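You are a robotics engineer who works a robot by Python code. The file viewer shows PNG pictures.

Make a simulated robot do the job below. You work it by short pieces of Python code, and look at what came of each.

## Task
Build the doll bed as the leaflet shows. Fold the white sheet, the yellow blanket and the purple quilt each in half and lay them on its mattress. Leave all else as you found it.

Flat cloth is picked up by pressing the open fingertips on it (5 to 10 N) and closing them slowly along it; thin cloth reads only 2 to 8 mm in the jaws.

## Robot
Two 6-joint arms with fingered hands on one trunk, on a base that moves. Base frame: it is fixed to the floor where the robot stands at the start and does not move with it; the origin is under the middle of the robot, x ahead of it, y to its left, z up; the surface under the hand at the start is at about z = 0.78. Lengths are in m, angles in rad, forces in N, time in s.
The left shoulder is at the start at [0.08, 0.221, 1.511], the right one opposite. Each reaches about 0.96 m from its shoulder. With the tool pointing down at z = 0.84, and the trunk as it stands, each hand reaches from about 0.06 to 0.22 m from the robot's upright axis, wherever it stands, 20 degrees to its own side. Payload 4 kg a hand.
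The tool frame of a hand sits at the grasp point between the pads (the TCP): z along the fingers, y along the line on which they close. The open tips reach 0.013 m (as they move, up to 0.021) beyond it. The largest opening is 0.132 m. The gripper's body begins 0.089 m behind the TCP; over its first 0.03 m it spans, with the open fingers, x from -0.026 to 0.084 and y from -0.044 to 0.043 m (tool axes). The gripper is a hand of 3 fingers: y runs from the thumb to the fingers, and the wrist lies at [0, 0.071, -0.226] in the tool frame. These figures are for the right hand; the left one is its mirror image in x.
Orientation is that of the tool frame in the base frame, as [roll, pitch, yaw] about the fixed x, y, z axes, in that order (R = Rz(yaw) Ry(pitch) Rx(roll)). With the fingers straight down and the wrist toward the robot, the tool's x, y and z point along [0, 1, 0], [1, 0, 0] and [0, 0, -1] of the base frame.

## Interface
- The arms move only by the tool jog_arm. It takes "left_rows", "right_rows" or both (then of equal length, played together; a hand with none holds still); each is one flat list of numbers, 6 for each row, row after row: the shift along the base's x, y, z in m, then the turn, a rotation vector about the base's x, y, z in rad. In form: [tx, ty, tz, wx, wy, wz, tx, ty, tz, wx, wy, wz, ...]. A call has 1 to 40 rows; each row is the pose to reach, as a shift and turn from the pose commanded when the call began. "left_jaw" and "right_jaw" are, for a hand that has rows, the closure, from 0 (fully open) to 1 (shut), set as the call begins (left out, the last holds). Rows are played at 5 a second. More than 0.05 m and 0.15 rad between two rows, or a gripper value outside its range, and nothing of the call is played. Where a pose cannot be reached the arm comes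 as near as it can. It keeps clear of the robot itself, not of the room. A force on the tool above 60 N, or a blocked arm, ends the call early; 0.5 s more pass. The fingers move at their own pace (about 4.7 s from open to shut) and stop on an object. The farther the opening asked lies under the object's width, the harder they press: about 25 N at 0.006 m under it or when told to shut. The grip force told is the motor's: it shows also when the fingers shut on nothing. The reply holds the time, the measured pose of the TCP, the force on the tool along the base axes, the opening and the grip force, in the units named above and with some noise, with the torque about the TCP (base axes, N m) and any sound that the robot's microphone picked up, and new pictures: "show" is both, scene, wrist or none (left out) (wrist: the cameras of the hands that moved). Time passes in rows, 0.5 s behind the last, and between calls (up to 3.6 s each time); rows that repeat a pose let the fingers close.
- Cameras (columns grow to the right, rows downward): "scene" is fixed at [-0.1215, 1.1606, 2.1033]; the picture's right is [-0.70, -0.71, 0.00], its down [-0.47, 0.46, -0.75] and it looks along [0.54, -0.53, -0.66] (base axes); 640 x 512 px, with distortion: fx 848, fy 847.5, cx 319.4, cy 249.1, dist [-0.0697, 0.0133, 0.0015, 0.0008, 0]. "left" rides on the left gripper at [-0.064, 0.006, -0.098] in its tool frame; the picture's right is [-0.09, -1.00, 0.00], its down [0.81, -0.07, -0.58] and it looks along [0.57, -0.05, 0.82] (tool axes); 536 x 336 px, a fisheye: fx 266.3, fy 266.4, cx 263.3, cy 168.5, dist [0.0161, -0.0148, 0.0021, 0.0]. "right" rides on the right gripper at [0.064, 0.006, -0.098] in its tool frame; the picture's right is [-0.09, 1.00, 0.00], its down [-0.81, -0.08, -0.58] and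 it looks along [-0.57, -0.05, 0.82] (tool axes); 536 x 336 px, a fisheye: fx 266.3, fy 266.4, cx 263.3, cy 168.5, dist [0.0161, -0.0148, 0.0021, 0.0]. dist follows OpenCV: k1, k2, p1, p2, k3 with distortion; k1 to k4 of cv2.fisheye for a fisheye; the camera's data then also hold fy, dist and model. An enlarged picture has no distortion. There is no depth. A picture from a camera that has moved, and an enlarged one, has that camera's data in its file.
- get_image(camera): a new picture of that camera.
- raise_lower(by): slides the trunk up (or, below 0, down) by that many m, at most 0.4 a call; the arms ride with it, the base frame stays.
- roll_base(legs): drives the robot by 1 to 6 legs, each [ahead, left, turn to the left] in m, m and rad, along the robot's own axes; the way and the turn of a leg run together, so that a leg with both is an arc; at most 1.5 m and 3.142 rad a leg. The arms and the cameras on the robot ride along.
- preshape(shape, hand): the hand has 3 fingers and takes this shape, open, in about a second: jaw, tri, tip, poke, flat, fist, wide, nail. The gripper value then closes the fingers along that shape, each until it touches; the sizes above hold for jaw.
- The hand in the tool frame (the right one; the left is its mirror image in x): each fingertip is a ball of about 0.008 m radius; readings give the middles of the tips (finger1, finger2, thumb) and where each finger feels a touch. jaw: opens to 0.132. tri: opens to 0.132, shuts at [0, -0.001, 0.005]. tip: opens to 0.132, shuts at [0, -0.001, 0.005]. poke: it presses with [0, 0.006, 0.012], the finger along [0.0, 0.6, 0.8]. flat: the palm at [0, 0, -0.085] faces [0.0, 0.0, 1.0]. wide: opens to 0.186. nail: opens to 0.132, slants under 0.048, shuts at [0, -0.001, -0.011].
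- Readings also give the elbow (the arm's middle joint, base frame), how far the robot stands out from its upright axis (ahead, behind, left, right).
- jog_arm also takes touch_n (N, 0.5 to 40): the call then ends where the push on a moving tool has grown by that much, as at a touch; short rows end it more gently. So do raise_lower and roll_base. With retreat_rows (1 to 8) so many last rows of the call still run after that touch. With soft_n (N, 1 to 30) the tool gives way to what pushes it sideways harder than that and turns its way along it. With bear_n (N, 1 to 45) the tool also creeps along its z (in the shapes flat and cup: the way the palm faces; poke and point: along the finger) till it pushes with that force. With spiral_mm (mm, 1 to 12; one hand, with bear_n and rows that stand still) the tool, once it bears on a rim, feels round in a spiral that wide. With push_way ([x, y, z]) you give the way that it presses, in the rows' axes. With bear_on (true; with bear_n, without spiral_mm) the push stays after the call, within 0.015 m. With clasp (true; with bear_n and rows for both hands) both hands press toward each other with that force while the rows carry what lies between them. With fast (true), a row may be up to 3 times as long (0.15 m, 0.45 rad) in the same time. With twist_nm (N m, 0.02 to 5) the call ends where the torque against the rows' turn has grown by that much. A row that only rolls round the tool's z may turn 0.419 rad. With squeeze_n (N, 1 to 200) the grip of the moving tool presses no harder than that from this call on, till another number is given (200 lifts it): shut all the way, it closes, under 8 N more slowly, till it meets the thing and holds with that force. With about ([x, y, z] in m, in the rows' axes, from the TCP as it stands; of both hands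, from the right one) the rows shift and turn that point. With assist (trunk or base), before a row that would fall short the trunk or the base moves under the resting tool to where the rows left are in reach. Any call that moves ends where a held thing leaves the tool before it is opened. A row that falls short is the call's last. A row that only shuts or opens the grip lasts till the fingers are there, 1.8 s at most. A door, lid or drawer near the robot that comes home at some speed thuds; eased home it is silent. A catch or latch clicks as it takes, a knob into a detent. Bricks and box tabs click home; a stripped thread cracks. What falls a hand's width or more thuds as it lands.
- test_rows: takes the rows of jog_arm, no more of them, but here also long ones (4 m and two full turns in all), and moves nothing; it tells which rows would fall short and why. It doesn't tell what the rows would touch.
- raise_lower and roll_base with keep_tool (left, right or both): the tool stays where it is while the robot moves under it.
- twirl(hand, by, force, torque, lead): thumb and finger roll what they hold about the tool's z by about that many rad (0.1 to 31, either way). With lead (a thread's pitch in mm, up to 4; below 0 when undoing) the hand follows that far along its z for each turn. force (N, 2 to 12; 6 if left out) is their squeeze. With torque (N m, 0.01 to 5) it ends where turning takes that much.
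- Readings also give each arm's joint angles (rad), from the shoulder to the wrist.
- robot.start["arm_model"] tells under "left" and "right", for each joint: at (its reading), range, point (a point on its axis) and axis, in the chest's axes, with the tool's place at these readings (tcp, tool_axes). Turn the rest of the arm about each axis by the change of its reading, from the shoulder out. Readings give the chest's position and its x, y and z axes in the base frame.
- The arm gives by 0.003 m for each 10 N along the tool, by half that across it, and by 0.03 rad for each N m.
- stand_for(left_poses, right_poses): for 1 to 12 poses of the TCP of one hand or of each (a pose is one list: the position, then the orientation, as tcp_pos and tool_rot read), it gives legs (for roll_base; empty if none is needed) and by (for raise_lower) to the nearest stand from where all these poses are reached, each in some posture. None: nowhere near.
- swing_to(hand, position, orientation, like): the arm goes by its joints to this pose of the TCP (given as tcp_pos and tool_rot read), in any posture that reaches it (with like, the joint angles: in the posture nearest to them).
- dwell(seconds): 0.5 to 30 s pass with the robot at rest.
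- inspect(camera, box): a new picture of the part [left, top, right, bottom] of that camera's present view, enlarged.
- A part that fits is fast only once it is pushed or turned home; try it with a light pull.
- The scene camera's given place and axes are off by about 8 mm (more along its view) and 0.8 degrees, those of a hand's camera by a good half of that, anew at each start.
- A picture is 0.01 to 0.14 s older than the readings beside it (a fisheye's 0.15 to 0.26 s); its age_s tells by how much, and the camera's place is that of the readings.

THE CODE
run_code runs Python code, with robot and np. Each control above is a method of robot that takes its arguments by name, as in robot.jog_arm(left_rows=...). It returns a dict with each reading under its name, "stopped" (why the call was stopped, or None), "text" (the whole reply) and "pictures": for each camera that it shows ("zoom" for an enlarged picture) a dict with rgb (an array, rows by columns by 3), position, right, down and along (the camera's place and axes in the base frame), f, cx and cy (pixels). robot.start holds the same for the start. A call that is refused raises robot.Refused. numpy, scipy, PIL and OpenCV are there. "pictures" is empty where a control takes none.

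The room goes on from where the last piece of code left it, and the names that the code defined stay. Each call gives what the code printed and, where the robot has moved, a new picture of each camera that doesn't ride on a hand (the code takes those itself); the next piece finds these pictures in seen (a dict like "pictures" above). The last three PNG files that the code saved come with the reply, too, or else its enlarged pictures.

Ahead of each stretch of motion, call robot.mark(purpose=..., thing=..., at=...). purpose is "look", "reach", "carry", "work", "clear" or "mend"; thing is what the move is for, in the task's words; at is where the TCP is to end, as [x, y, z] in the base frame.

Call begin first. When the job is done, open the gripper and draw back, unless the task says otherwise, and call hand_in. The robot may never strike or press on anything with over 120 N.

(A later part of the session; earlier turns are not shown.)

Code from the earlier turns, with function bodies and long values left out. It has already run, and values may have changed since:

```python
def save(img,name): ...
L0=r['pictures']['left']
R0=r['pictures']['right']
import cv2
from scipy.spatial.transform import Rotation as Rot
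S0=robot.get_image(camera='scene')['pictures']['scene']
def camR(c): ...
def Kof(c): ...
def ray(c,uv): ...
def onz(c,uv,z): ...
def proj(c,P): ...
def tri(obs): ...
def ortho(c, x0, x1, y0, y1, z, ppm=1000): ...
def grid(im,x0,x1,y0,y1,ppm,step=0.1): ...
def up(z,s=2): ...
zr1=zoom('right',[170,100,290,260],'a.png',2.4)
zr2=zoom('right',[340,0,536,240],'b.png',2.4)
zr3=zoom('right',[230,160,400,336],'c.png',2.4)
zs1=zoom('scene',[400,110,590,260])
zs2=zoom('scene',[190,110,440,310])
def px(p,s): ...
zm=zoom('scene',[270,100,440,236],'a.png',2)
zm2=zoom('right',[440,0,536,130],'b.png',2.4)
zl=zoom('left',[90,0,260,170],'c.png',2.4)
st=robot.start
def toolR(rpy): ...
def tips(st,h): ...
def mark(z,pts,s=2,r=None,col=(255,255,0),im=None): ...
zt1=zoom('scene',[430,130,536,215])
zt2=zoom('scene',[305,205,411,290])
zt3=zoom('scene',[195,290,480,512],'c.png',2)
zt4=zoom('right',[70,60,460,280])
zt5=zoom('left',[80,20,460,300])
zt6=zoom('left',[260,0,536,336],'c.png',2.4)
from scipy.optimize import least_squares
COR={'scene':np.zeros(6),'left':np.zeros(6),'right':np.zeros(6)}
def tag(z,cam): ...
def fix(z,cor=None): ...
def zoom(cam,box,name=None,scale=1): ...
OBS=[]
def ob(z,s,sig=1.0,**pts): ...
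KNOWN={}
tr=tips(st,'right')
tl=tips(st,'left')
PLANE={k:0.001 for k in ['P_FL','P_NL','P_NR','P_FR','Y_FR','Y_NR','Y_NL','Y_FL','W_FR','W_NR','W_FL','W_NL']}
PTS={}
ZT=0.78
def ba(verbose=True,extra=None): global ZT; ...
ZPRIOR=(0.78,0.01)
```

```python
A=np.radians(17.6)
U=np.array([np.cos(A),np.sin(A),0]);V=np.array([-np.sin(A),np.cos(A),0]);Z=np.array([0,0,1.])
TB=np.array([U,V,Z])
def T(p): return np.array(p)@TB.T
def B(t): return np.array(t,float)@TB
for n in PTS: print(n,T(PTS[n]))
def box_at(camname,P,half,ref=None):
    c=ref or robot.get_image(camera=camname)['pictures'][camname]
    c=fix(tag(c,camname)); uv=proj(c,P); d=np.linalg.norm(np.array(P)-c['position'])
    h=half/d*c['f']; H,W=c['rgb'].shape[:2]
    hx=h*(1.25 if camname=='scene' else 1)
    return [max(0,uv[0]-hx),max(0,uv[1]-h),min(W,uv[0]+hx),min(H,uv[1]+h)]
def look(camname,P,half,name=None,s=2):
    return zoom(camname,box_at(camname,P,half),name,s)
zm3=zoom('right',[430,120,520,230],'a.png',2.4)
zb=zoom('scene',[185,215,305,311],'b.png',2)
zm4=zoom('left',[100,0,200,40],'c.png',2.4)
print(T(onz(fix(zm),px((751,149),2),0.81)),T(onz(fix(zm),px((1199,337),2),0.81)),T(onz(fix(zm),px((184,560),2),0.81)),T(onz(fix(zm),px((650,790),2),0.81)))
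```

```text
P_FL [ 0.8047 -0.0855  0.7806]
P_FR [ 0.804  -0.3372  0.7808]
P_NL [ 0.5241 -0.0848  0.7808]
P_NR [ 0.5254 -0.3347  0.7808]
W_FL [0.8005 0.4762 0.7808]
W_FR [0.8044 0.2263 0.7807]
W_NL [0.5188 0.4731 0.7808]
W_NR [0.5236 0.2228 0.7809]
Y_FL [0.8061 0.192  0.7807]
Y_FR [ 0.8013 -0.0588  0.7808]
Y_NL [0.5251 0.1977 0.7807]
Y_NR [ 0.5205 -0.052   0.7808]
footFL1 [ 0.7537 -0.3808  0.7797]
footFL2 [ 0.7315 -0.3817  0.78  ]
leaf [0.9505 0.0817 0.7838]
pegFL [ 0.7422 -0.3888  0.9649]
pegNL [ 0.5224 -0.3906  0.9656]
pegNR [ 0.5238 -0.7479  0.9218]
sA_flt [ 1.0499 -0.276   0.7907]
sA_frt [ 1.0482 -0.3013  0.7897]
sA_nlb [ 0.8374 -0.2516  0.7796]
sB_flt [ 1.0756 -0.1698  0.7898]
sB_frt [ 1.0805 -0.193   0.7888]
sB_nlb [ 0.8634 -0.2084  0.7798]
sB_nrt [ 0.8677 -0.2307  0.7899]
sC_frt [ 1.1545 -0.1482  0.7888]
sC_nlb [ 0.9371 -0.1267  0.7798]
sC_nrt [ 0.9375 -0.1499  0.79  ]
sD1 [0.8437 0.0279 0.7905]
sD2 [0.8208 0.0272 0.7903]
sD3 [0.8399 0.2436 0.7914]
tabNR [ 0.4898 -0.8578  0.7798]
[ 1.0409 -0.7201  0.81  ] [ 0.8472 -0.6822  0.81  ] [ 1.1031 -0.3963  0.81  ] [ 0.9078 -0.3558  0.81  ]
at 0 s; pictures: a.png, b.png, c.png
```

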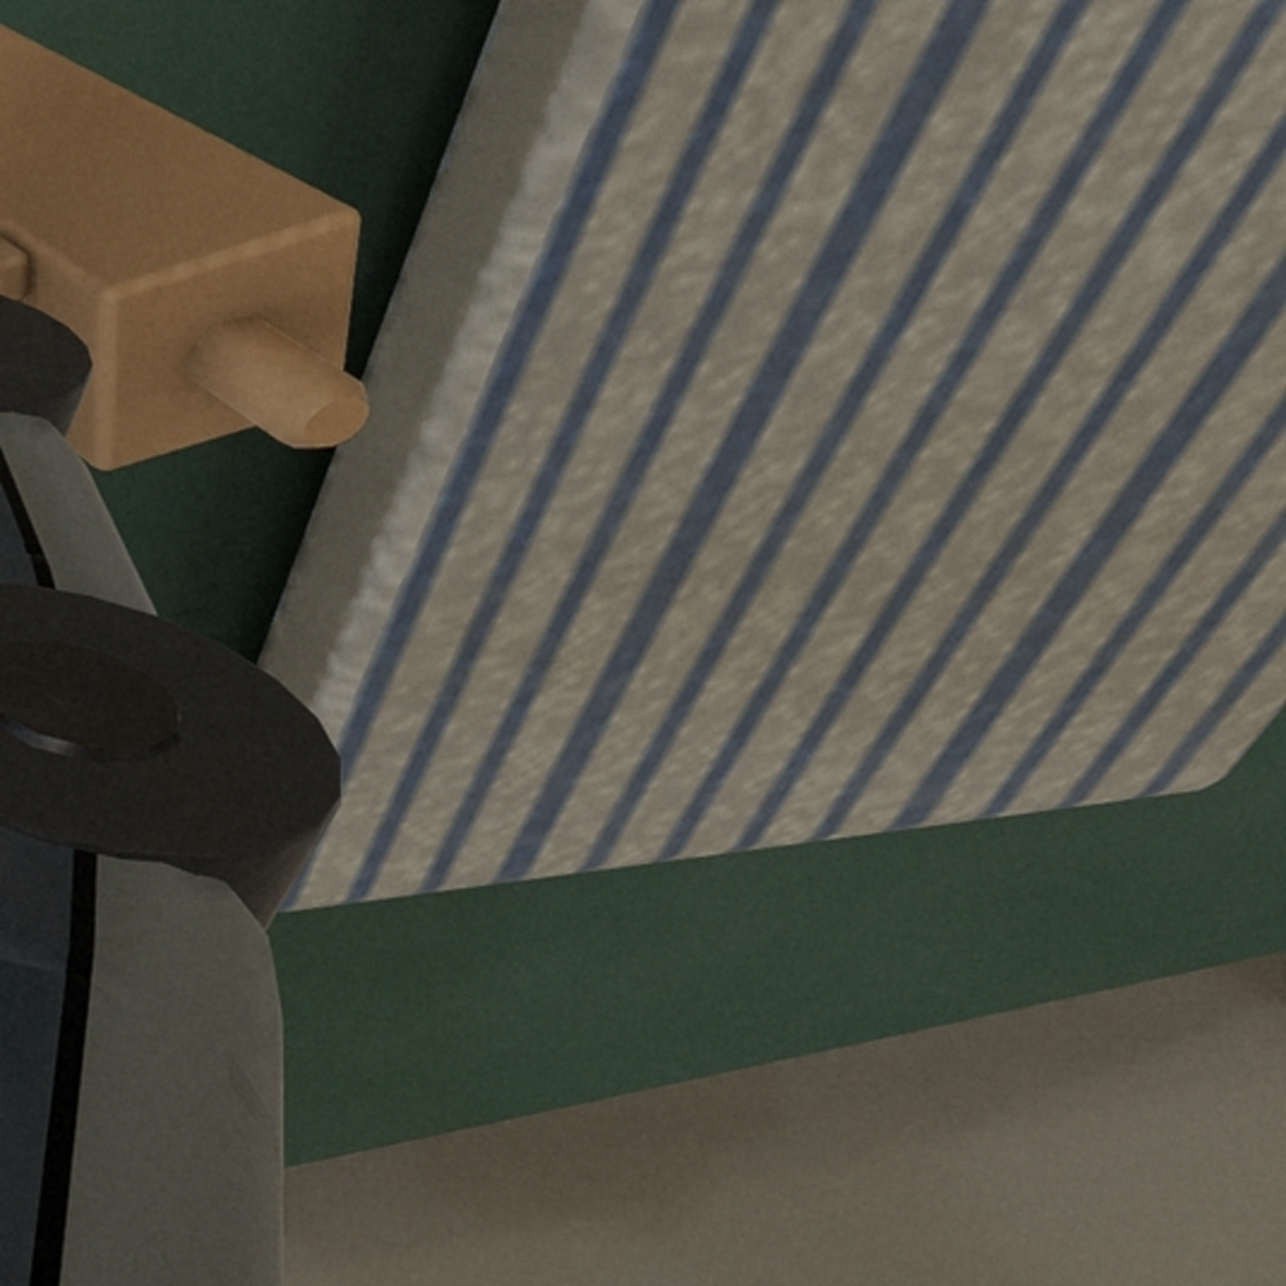

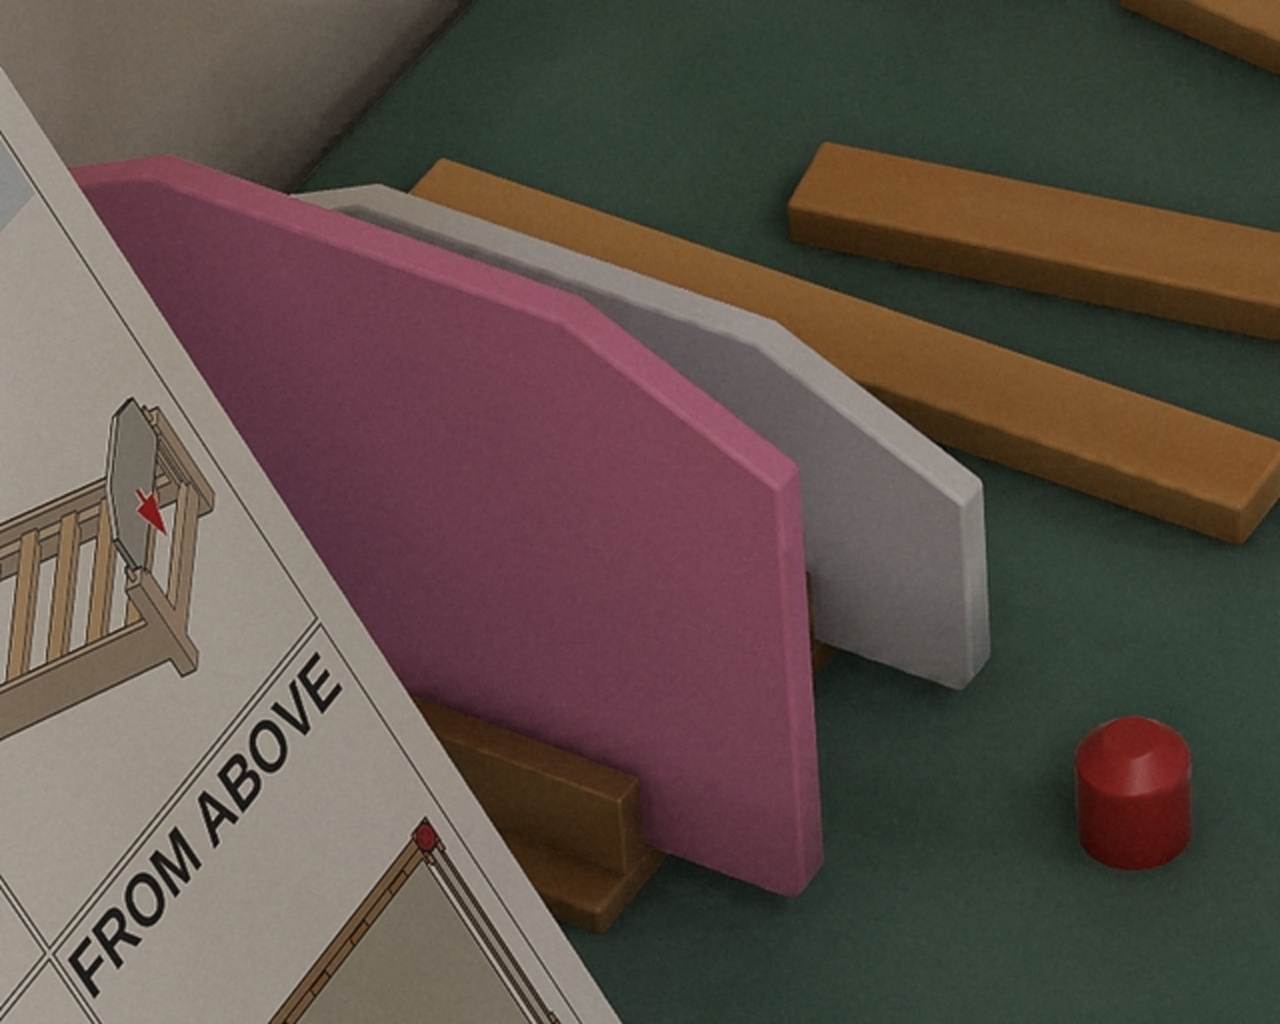

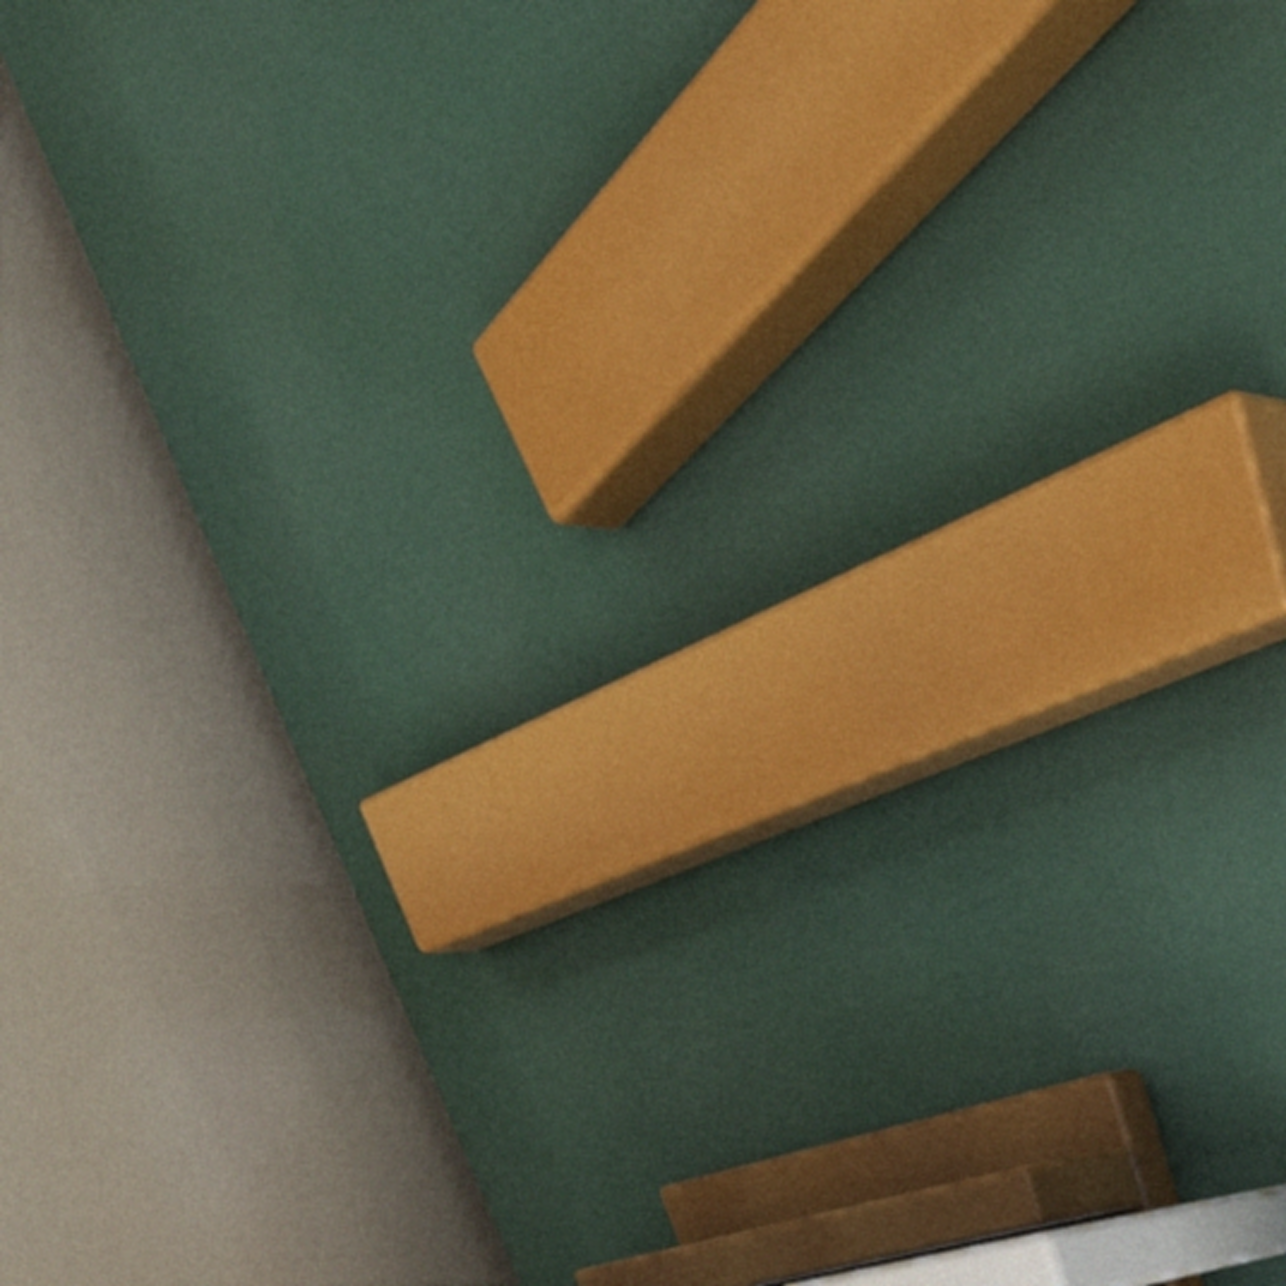

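```python
def tr2(*a): 
    P,res=tri([(fix(z),px(p,s)) for z,s,p in a]); return T(P),res
def oz(z,s,p,h): return T(onz(fix(z),px(p,s),h))
print('far right top',tr2((zm,2,(751,147)),(zm3,2.4,(1222,786))))
# stripe ends
print('stripe1 right',tr2((zm,2,(781,159)),(zm3,2.4,(1150,797))))
print('thick1 right',tr2((zm,2,(886,203)),(zm3,2.4,(903,829))))
print('thick2 right',tr2((zm,2,(1070,279)),(zm3,2.4,(511,880))))
print('thick2 left',tr2((zm,2,(522,718)),(zm2,2.4,(918,803))))
print('thick1 left',tr2((zm,2,(328,630)),(zm2,2.4,(1225,731))))
z5=look('scene',B([1.08,-0.68,0.79]),0.04,'a.png',2)
z6=look('scene',B([1.0,-0.38,0.79]),0.11,'b.png',2)
z7=zoom('left',[60,0,300,30],'c.png',2.4)
```

```text
far right top (array([ 1.0299, -0.6951,  0.8288]), array([0.0006, 0.0006]))
stripe1 right (array([ 1.017 , -0.6935,  0.8284]), array([0.0006, 0.0006]))
thick1 right (array([ 0.9724, -0.6877,  0.8262]), array([0.0006, 0.0006]))
thick2 right (array([ 0.8945, -0.6737,  0.8254]), array([0.0003, 0.0003]))
thick2 left (array([ 0.9521, -0.3505,  0.8273]), array([0., 0.]))
thick1 left (array([ 1.0319, -0.366 ,  0.826 ]), array([0.0007, 0.0007]))
at 0 s; pictures: a.png, b.png, c.png
```

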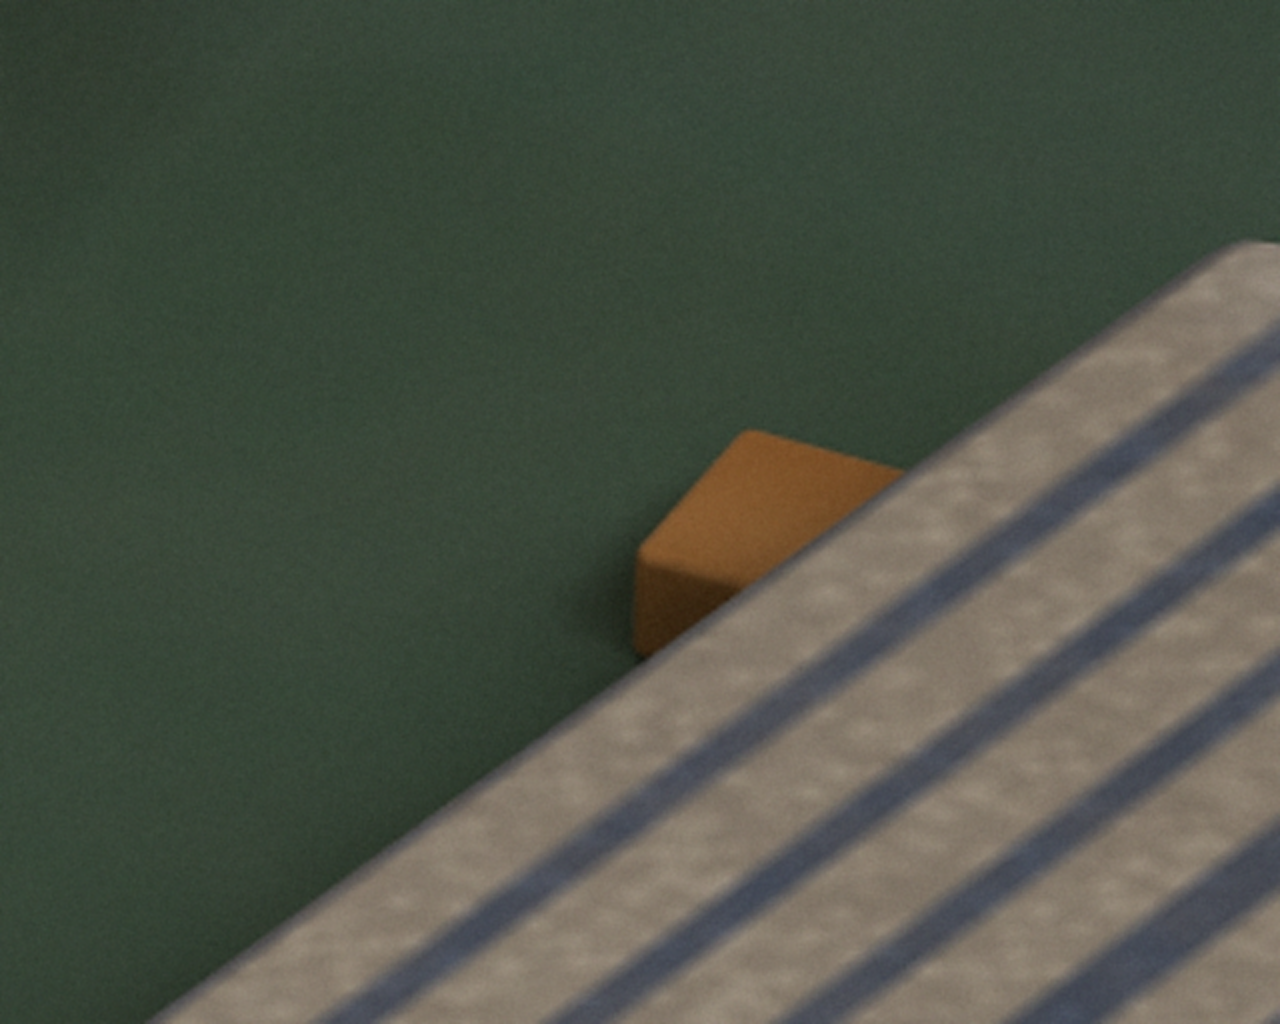

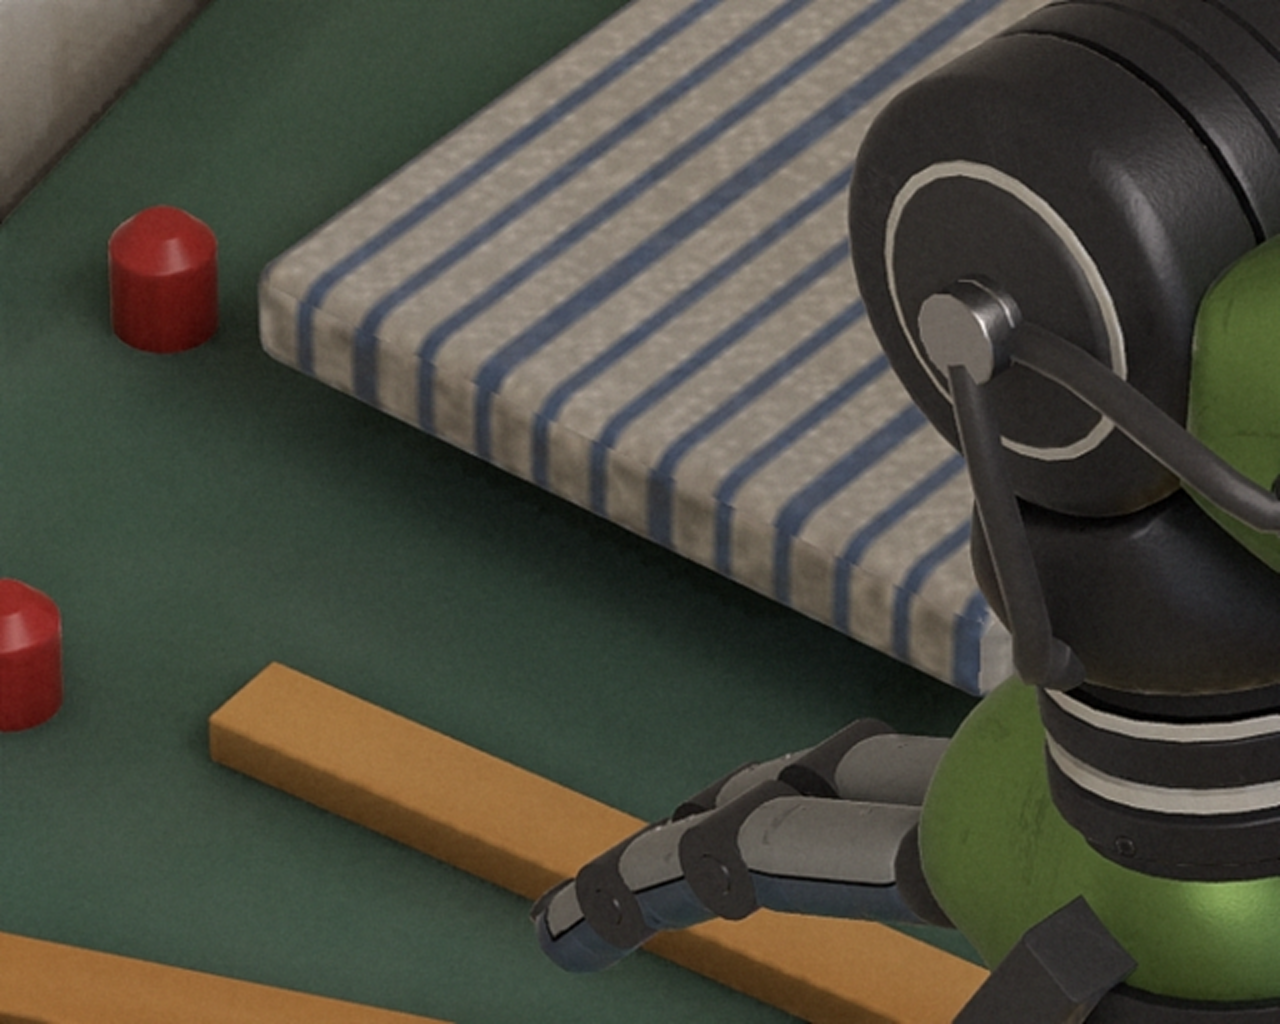

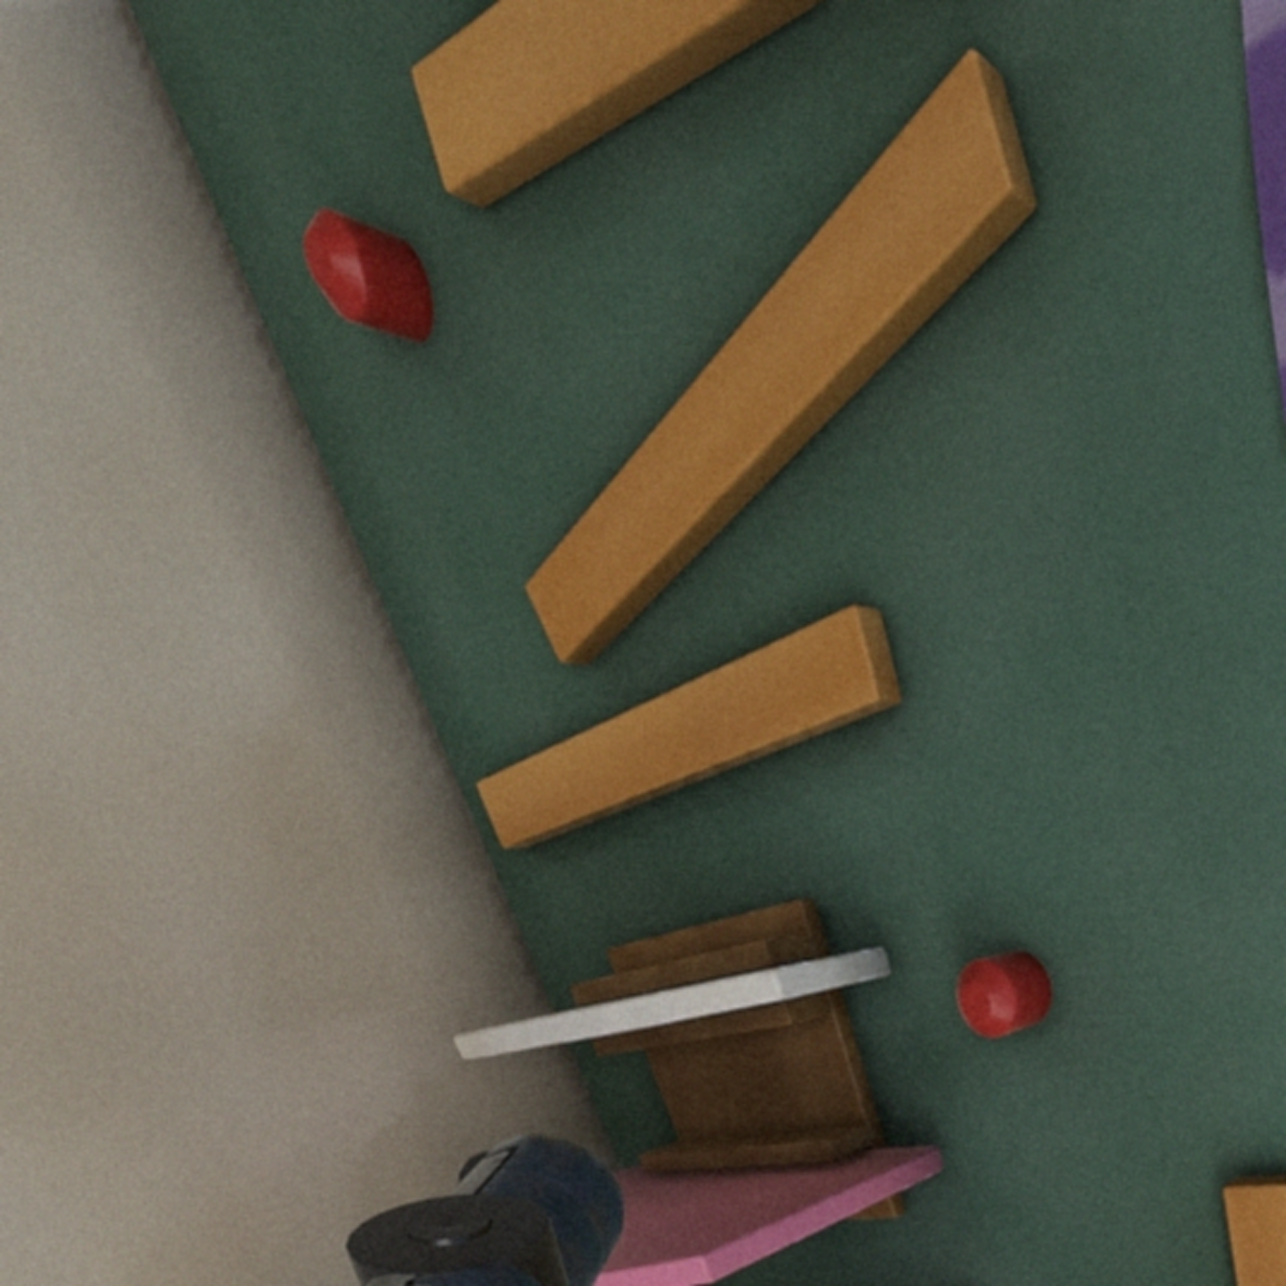

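```python
for h in (0.79,0.80,0.808):
    print(h,[oz(z5,2,p,h) for p in [(750,430),(638,550),(905,471),(750,587)]])
print('bottom',oz(z5,2,(637,655),0.78))
print('mattress left end top/bottom', oz(z6,2,(260,280),0.827), [oz(z6,2,(263,350),h) for h in (0.80,0.805,0.81)])
print('mat corners', oz(zm,2,(751,147),0.827),oz(zm,2,(1201,337),0.827),oz(z6,2,(258,278),0.827),oz(zm2,2.4,(692,842),0.827))
# knobs
print('knob2 tip',tr2((zs2,1.8,(381,423)),(z7,2.4,(324,260))))
print('knob3 tip',tr2((zb,2,(1135,735)),(zl,2.4,(1078,693))))
print('knob base fronts',oz(z6,2,(165,352),0.78),oz(zb,2,(1135,869),0.78),oz(zt3,2,(153,628),0.78))
print('knob3 width',oz(zb,2,(1076,780),0.80),oz(zb,2,(1192,780),0.80))
# boards
print('grey top near',tr2((zb,2,(778,322)),(zl,2.4,(778,647))),tr2((zb,2,(757,343)),(zl,2.4,(785,695))))
print('grey shoulder',tr2((zb,2,(983,482)),(zl,2.4,(926,618))),tr2((zb,2,(963,506)),(zl,2.4,(934,662))))
print('grey top far',tr2((zb,2,(380,184)),(zl,2.4,(325,741))))
print('pink top near',tr2((zb,2,(582,297)),(zl,2.4,(678,1073))),tr2((zb,2,(560,320)),(zl,2.4,(688,1111))))
print('pink bottom near',tr2((zb,2,(823,865)),(zl,2.4,(1016,911))))
print('pink shoulder',oz(zb,2,(798,465),0.89),oz(zb,2,(792,897),0.788),oz(zb,2,(960,690),0.788))
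print('wall',oz(zm,2,(510,0),0.78),oz(zm,2,(0,538),0.78), oz(zr2,2.4,(1019,1157),0.78))
print('front edge',oz(zt3,2,(920,1020),0.78),oz(zt3,2,(1279,280),0.78))
```

```text
0.79 [array([ 1.08  , -0.6986,  0.79  ]), array([ 1.0803, -0.6758,  0.79  ]), array([ 1.0644, -0.699 ,  0.79  ]), array([ 1.0686, -0.6751,  0.79  ])]
0.8 [array([ 1.0735, -0.6845,  0.8   ]), array([ 1.0739, -0.6619,  0.8   ]), array([ 1.058 , -0.6849,  0.8   ]), array([ 1.0622, -0.6612,  0.8   ])]
0.808 [array([ 1.0683, -0.6732,  0.808 ]), array([ 1.0687, -0.6508,  0.808 ]), array([ 1.0529, -0.6737,  0.808 ]), array([ 1.0571, -0.65  ,  0.808 ])]
bottom [ 1.0793 -0.674   0.78  ]
mattress left end top/bottom [ 1.0909 -0.3738  0.827 ] [array([ 1.0962, -0.3837,  0.8   ]), array([ 1.0928, -0.3779,  0.805 ]), array([ 1.0895, -0.372 ,  0.81  ])]
mat corners [ 1.0308 -0.6968  0.827 ] [ 0.8385 -0.6585  0.827 ] [ 1.0916 -0.3742  0.827 ] [ 0.8883 -0.334   0.827 ]
knob2 tip (array([ 1.0994, -0.2774,  0.8041]), array([0.0006, 0.0006]))
knob3 tip (array([ 0.9147, -0.0406,  0.805 ]), array([0.0006, 0.0006]))
knob base fronts [ 1.1282 -0.3966  0.78  ] [ 0.909  -0.0285  0.78  ] [0.8431 0.3372 0.78  ]
knob3 width [ 0.9222 -0.0281  0.8   ] [ 0.901  -0.0392  0.8   ]
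grey top near (array([ 1.0039, -0.0683,  0.8324]), array([0.0242, 0.0242])) (array([ 1.0028, -0.0581,  0.8353]), array([0.0238, 0.0238]))
grey shoulder (array([ 0.9553, -0.0645,  0.8223]), array([0.0153, 0.0153])) (array([ 0.9551, -0.0556,  0.8232]), array([0.0149, 0.0149]))
grey top far (array([ 1.1071, -0.061 ,  0.8616]), array([0.0019, 0.0019]))
pink top near (array([1.0013, 0.0096, 0.8992]), array([0.024, 0.024])) (array([1.001 , 0.0182, 0.9003]), array([0.0237, 0.0237]))
pink bottom near (array([0.9612, 0.0093, 0.7903]), array([0., 0.]))
pink shoulder [ 0.9679 -0.0006  0.89  ] [0.9634 0.0184 0.788 ] [ 0.9636 -0.0514  0.788 ]
wall [ 1.189  -0.8174  0.78  ] [ 1.1867 -0.4137  0.78  ] [ 1.1858 -0.8526  0.78  ]
front edge [0.4808 0.3576 0.78  ] [ 0.4857 -0.0723  0.78  ]
at 0 s; pictures: none, as the robot has not moved
```

```python
z8=zoom('right',[0,0,200,200],'a.png',2.4)
z9=zoom('scene',[400,230,640,512],'b.png',2)
z10=zoom('left',[400,0,536,336],'c.png',2.4)
```

```text
at 0 s; pictures: a.png, b.png, c.png
```

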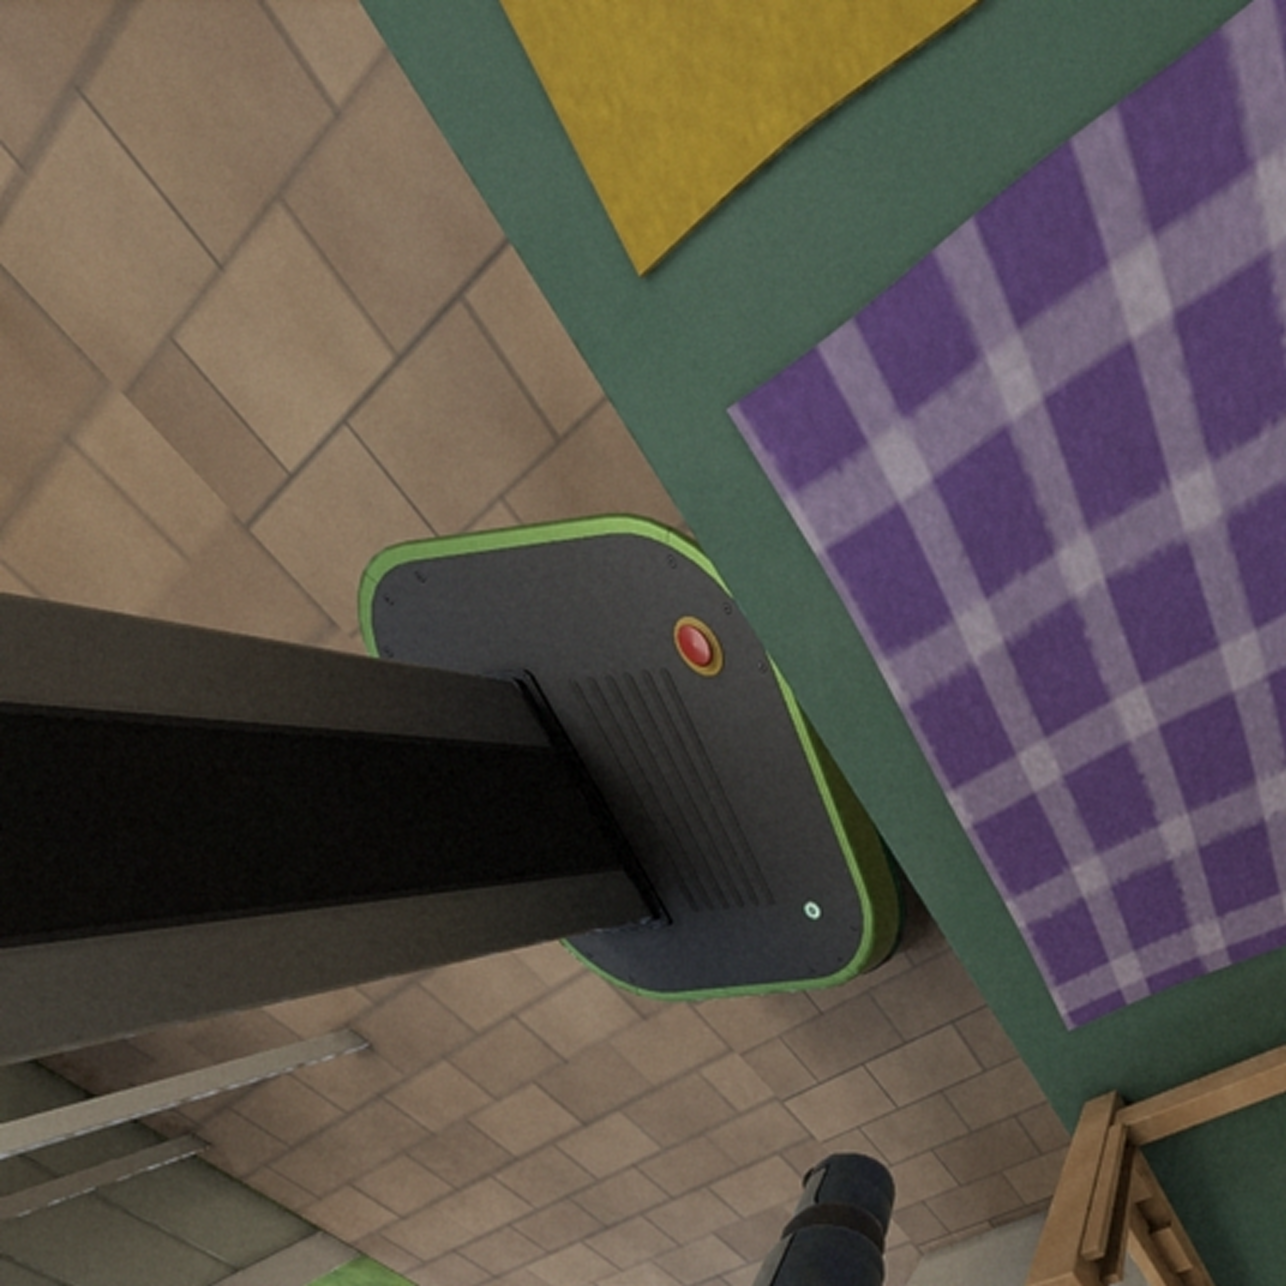

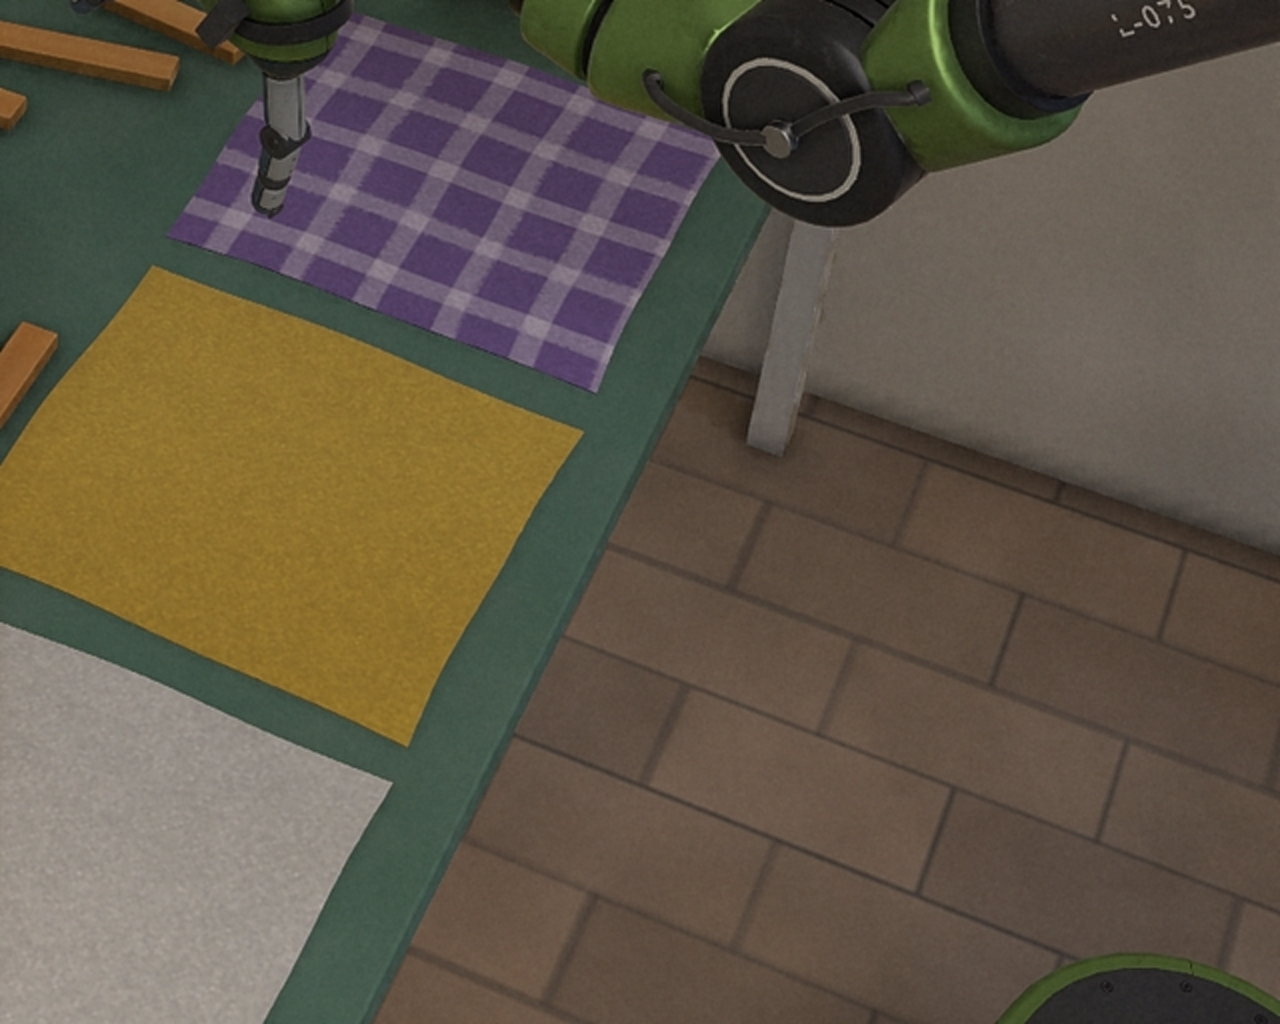

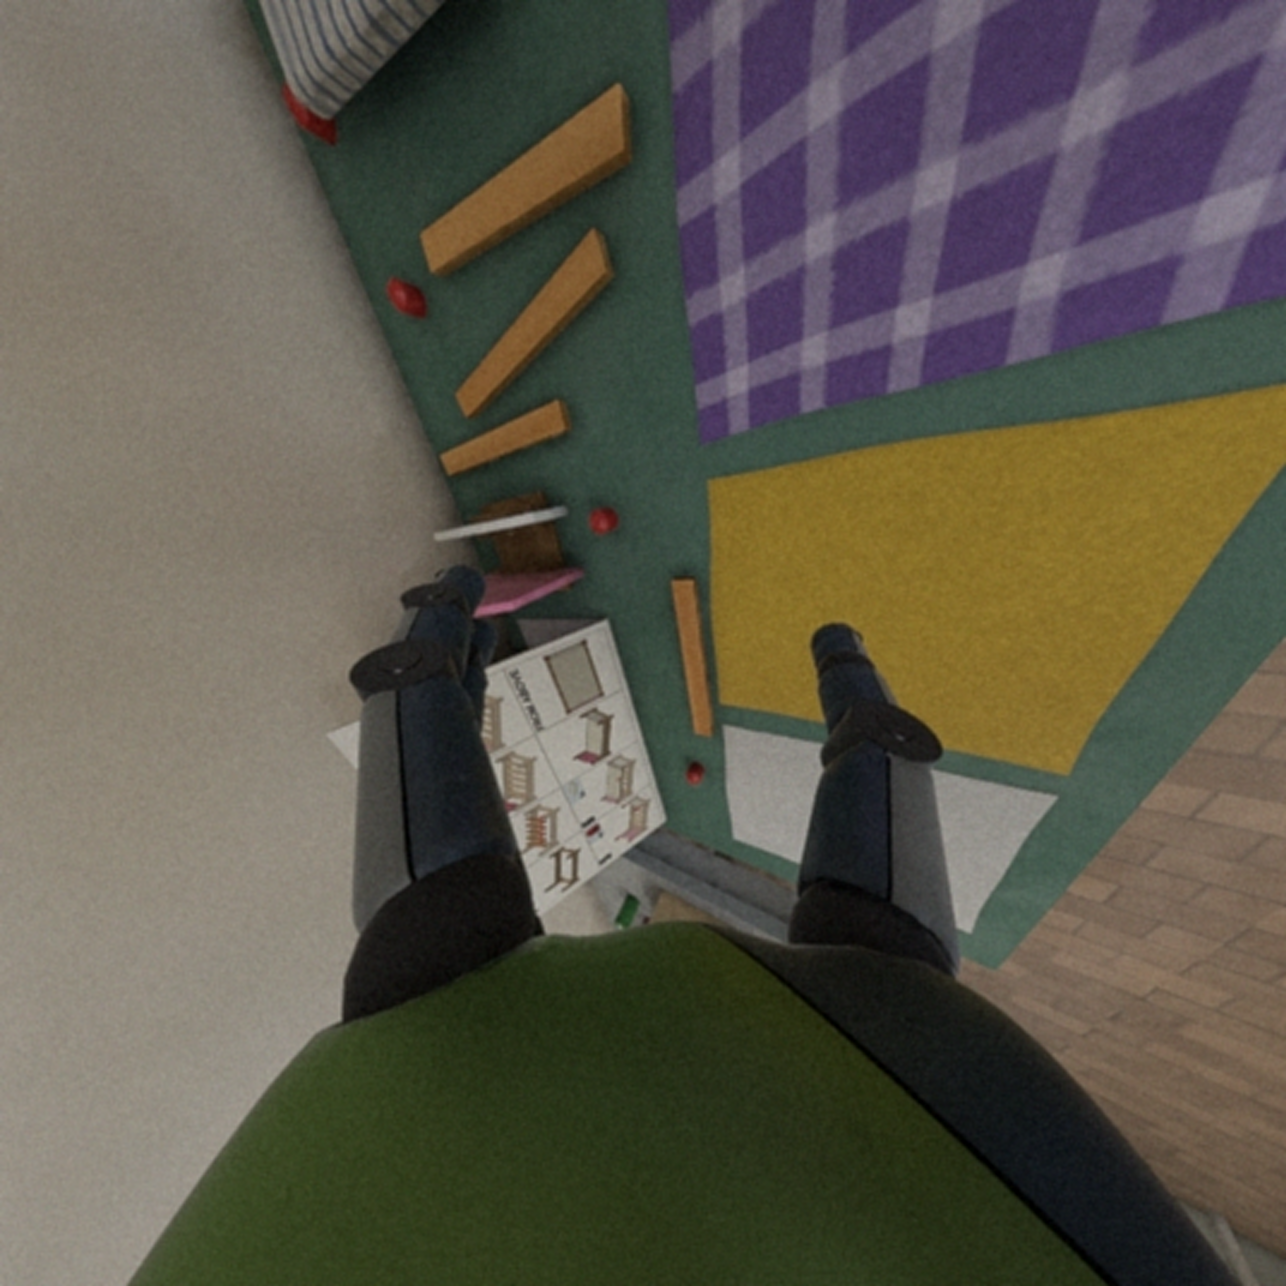

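```python
print('leg',oz(z9,2,(748,445),0),oz(z9,2,(783,456),0),'wall',oz(z9,2,(700,375),0),oz(z9,2,(1279,570),0))
for h in (0.2,0.25,0.3):
    print(h,'col',onz(fix(z8),px((522,678),2.4),h),onz(fix(z8),px((662,918),2.4),h),'front',onz(fix(z8),px((830,790),2.4),h),'left',onz(fix(z8),px((560,520),2.4),h),'right',onz(fix(z8),px((750,995),2.4),h))
print('leaflet top right', tr2((S0,1,(177,208)),(zt6,2.4,(327,737))), 'leaf bottom left',oz(S0,1,(140,472),0.783))
AM=st['arm_model']
JI=[0,1,3,4,5,6]
def fk(h,q,full=False):
    m=AM[h]; R=np.eye(3); t=np.zeros(3); pts=[]
    for i,qq in zip(JI,q):
        p=np.array(m['point'][i]); ax=np.array(m['axis'][i]); ax=ax/np.linalg.norm(ax)
        pts.append(R@p+t)
        Ri=Rot.from_rotvec(ax*(qq-m['at'][i])).as_matrix()
        t=R@(p-Ri@p)+t; R=R@Ri
    P=R@np.array(m['tcp'])+t; Rt=R@np.array(m['tool_axes']).T
    return (P,Rt,np.array(pts)) if full else (P,Rt)
LIM=np.array(AM['right']['range'])[JI]
def q_of(r,h): return np.array(r[h+'_joint angles'])[JI]
def ik(h,P,Rt,q0):
    def f(q):
        p,R=fk(h,q); return np.r_[p-P,0.3*Rot.from_matrix(R@Rt.T).as_rotvec()]
    s=least_squares(f,np.clip(q0,LIM[:,0]+1e-4,LIM[:,1]-1e-4),bounds=(LIM[:,0],LIM[:,1]),xtol=1e-6,ftol=1e-6,max_nfev=60)
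    return s.x,np.linalg.norm(s.fun)
for h in ('left','right'):
    P,R,pts=fk(h,q_of(st,h),True); print(h,P+st['chest position'],Rot.from_matrix(R).as_euler('xyz'))
    P,R,pts=fk(h,np.zeros(6),True); print(P,R,pts,sep='\n')
    print('pts in tool',(pts-P)@R)
```

```text
leg [ 0.5496 -0.8131  0.    ] [ 0.517 -0.815  0.   ] wall [ 0.617  -0.8766  0.    ] [ 0.0886 -0.8886  0.    ]
0.2 col [-0.1172  0.1406  0.2   ] [-0.1168 -0.1282  0.2   ] front [ 0.2068 -0.001   0.2   ] left [0.0241 0.2558 0.2   ] right [-0.0471 -0.2488  0.2   ]
0.25 col [-0.0732  0.13    0.25  ] [-0.0729 -0.1239  0.25  ] front [ 0.233  -0.0038  0.25  ] left [0.0603 0.2389 0.25  ] right [-0.0069 -0.2379  0.25  ]
0.3 col [-0.0292  0.1195  0.3   ] [-0.0289 -0.1197  0.3   ] front [ 0.2591 -0.0066  0.3   ] left [0.0965 0.222  0.3   ] right [ 0.0332 -0.227   0.3   ]
leaflet top right (array([1.0966, 0.0912, 1.045 ]), array([0.0004, 0.0004])) leaf bottom left [0.931  0.4989 0.783 ]
left [0.7264 0.2217 0.9858] [ 2.6355 -0.0027  1.573 ]
[ 0.1686  0.2207 -0.9343]
[[-0.0001  0.7635  0.6458]
 [ 1.     -0.0001  0.0003]
 [ 0.0003  0.6458 -0.7635]]
[[ 0.0736  0.2203  0.1041]
 [ 0.0741  0.2204  0.0005]
 [ 0.1135  0.2205 -0.3743]
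 [ 0.076   0.2205 -0.4839]
 [ 0.0769  0.2206 -0.7164]
 [ 0.0772  0.2206 -0.7864]]
pts in tool [[-0.0001  0.5981 -0.8543]
 [-0.      0.5316 -0.7748]
 [-0.0001  0.3196 -0.4632]
 [-0.0001  0.2202 -0.4038]
 [-0.      0.0707 -0.2256]
 [-0.      0.0257 -0.172 ]]
right [ 0.6698 -0.1213  1.0118] [3.1361 0.0006 1.5702]
[ 0.1688 -0.221  -0.9344]
[[ 0.      0.7634  0.6459]
 [ 1.     -0.0002  0.0002]
 [ 0.0002  0.6459 -0.7634]]
[[ 0.0736 -0.2213  0.104 ]
 [ 0.0741 -0.2213  0.0004]
 [ 0.1135 -0.2212 -0.3744]
 [ 0.0759 -0.2211 -0.484 ]
 [ 0.0769 -0.2211 -0.7165]
 [ 0.0773 -0.2211 -0.7865]]
pts in tool [[-0.      0.5981 -0.8542]
 [-0.0001  0.5315 -0.7748]
 [-0.      0.3195 -0.4632]
 [-0.      0.2201 -0.4038]
 [-0.      0.0706 -0.2257]
 [-0.0001  0.0257 -0.172 ]]
at 0 s; pictures: none, as the robot has not moved
```

```python
def vert(z,s,p,uv):
    c=fix(z); d=T(ray(c,px(p,s))[0]); o=T(c['position'])
    t=np.dot(np.array(uv[:2])-o[:2],d[:2])/np.dot(d[:2],d[:2]); return o+t*d
def onplane(z,s,p,ax,val):
    c=fix(z); d=T(ray(c,px(p,s))[0]); o=T(c['position']); return o+d*(val-o[ax])/d[ax]
b1=oz(zr1,2.4,(556,246),0.78);b2=oz(zr1,2.4,(667,202),0.78);print(b1,b2)
print(vert(zr1,2.4,(334,912),b1),vert(zr1,2.4,(510,855),b2))
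for p in [(334,912),(510,855),(612,987)]: print('top',oz(zr1,2.4,p,0.95))
for h in (0.942,0.94):
  print(h,[oz(zr1,2.4,p,h) for p in [(541,787),(604,762),(625,797),(565,817),(610,880),(669,858),(688,890),(626,908)]])
print('cheek bottom',onplane(zr1,2.4,(644,331),0,0.5345),onplane(zr1,2.4,(690,316),0,0.5425))
print('rail inner top end',onplane(zr3,2.4,(517,845),1,-0.736),onplane(zr3,2.4,(483,845),1,-0.736),onplane(zr3,2.4,(514,793),1,-0.736),onplane(zr3,2.4,(555,783),1,-0.736),onplane(zr3,2.4,(505,1022),1,-0.736),onplane(zr3,2.4,(576,1007),1,-0.736))
zn1=zoom('right',[228,150,288,230],'a.png',2.4)
zn2=zoom('right',[270,215,330,330],'b.png',2.4)
zn3=look('scene',B([0.53,-0.6,0.87]),0.1,'c.png',2)
```

```text
[ 0.5093 -0.3814  0.78  ] [ 0.532  -0.3814  0.78  ]
[ 0.5092 -0.3813  0.9476] [ 0.532  -0.3814  0.9473]
top [ 0.5111 -0.3794  0.95  ]
top [ 0.5338 -0.3793  0.95  ]
top [ 0.5342 -0.4023  0.95  ]
0.942 [array([ 0.5371, -0.3777,  0.942 ]), array([ 0.5454, -0.3772,  0.942 ]), array([ 0.5451, -0.3827,  0.942 ]), array([ 0.5374, -0.3828,  0.942 ]), array([ 0.5374, -0.3936,  0.942 ]), array([ 0.5453, -0.3931,  0.942 ]), array([ 0.5451, -0.3986,  0.942 ]), array([ 0.537 , -0.3984,  0.942 ])]
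0.94 [array([ 0.5359, -0.3792,  0.94  ]), array([ 0.5443, -0.3786,  0.94  ]), array([ 0.544 , -0.3843,  0.94  ]), array([ 0.5362, -0.3843,  0.94  ]), array([ 0.5362, -0.3953,  0.94  ]), array([ 0.5443, -0.3948,  0.94  ]), array([ 0.544 , -0.4003,  0.94  ]), array([ 0.5358, -0.4001,  0.94  ])]
cheek bottom [ 0.5345 -0.3803  0.8312] [ 0.5425 -0.3806  0.8313]
rail inner top end [ 0.524  -0.736   0.8574] [ 0.5129 -0.736   0.8552] [ 0.5254 -0.736   0.8407] [ 0.5394 -0.736   0.8403] [ 0.513  -0.736   0.9072] [ 0.5347 -0.736   0.9066]
at 0 s; pictures: a.png, b.png, c.png
```

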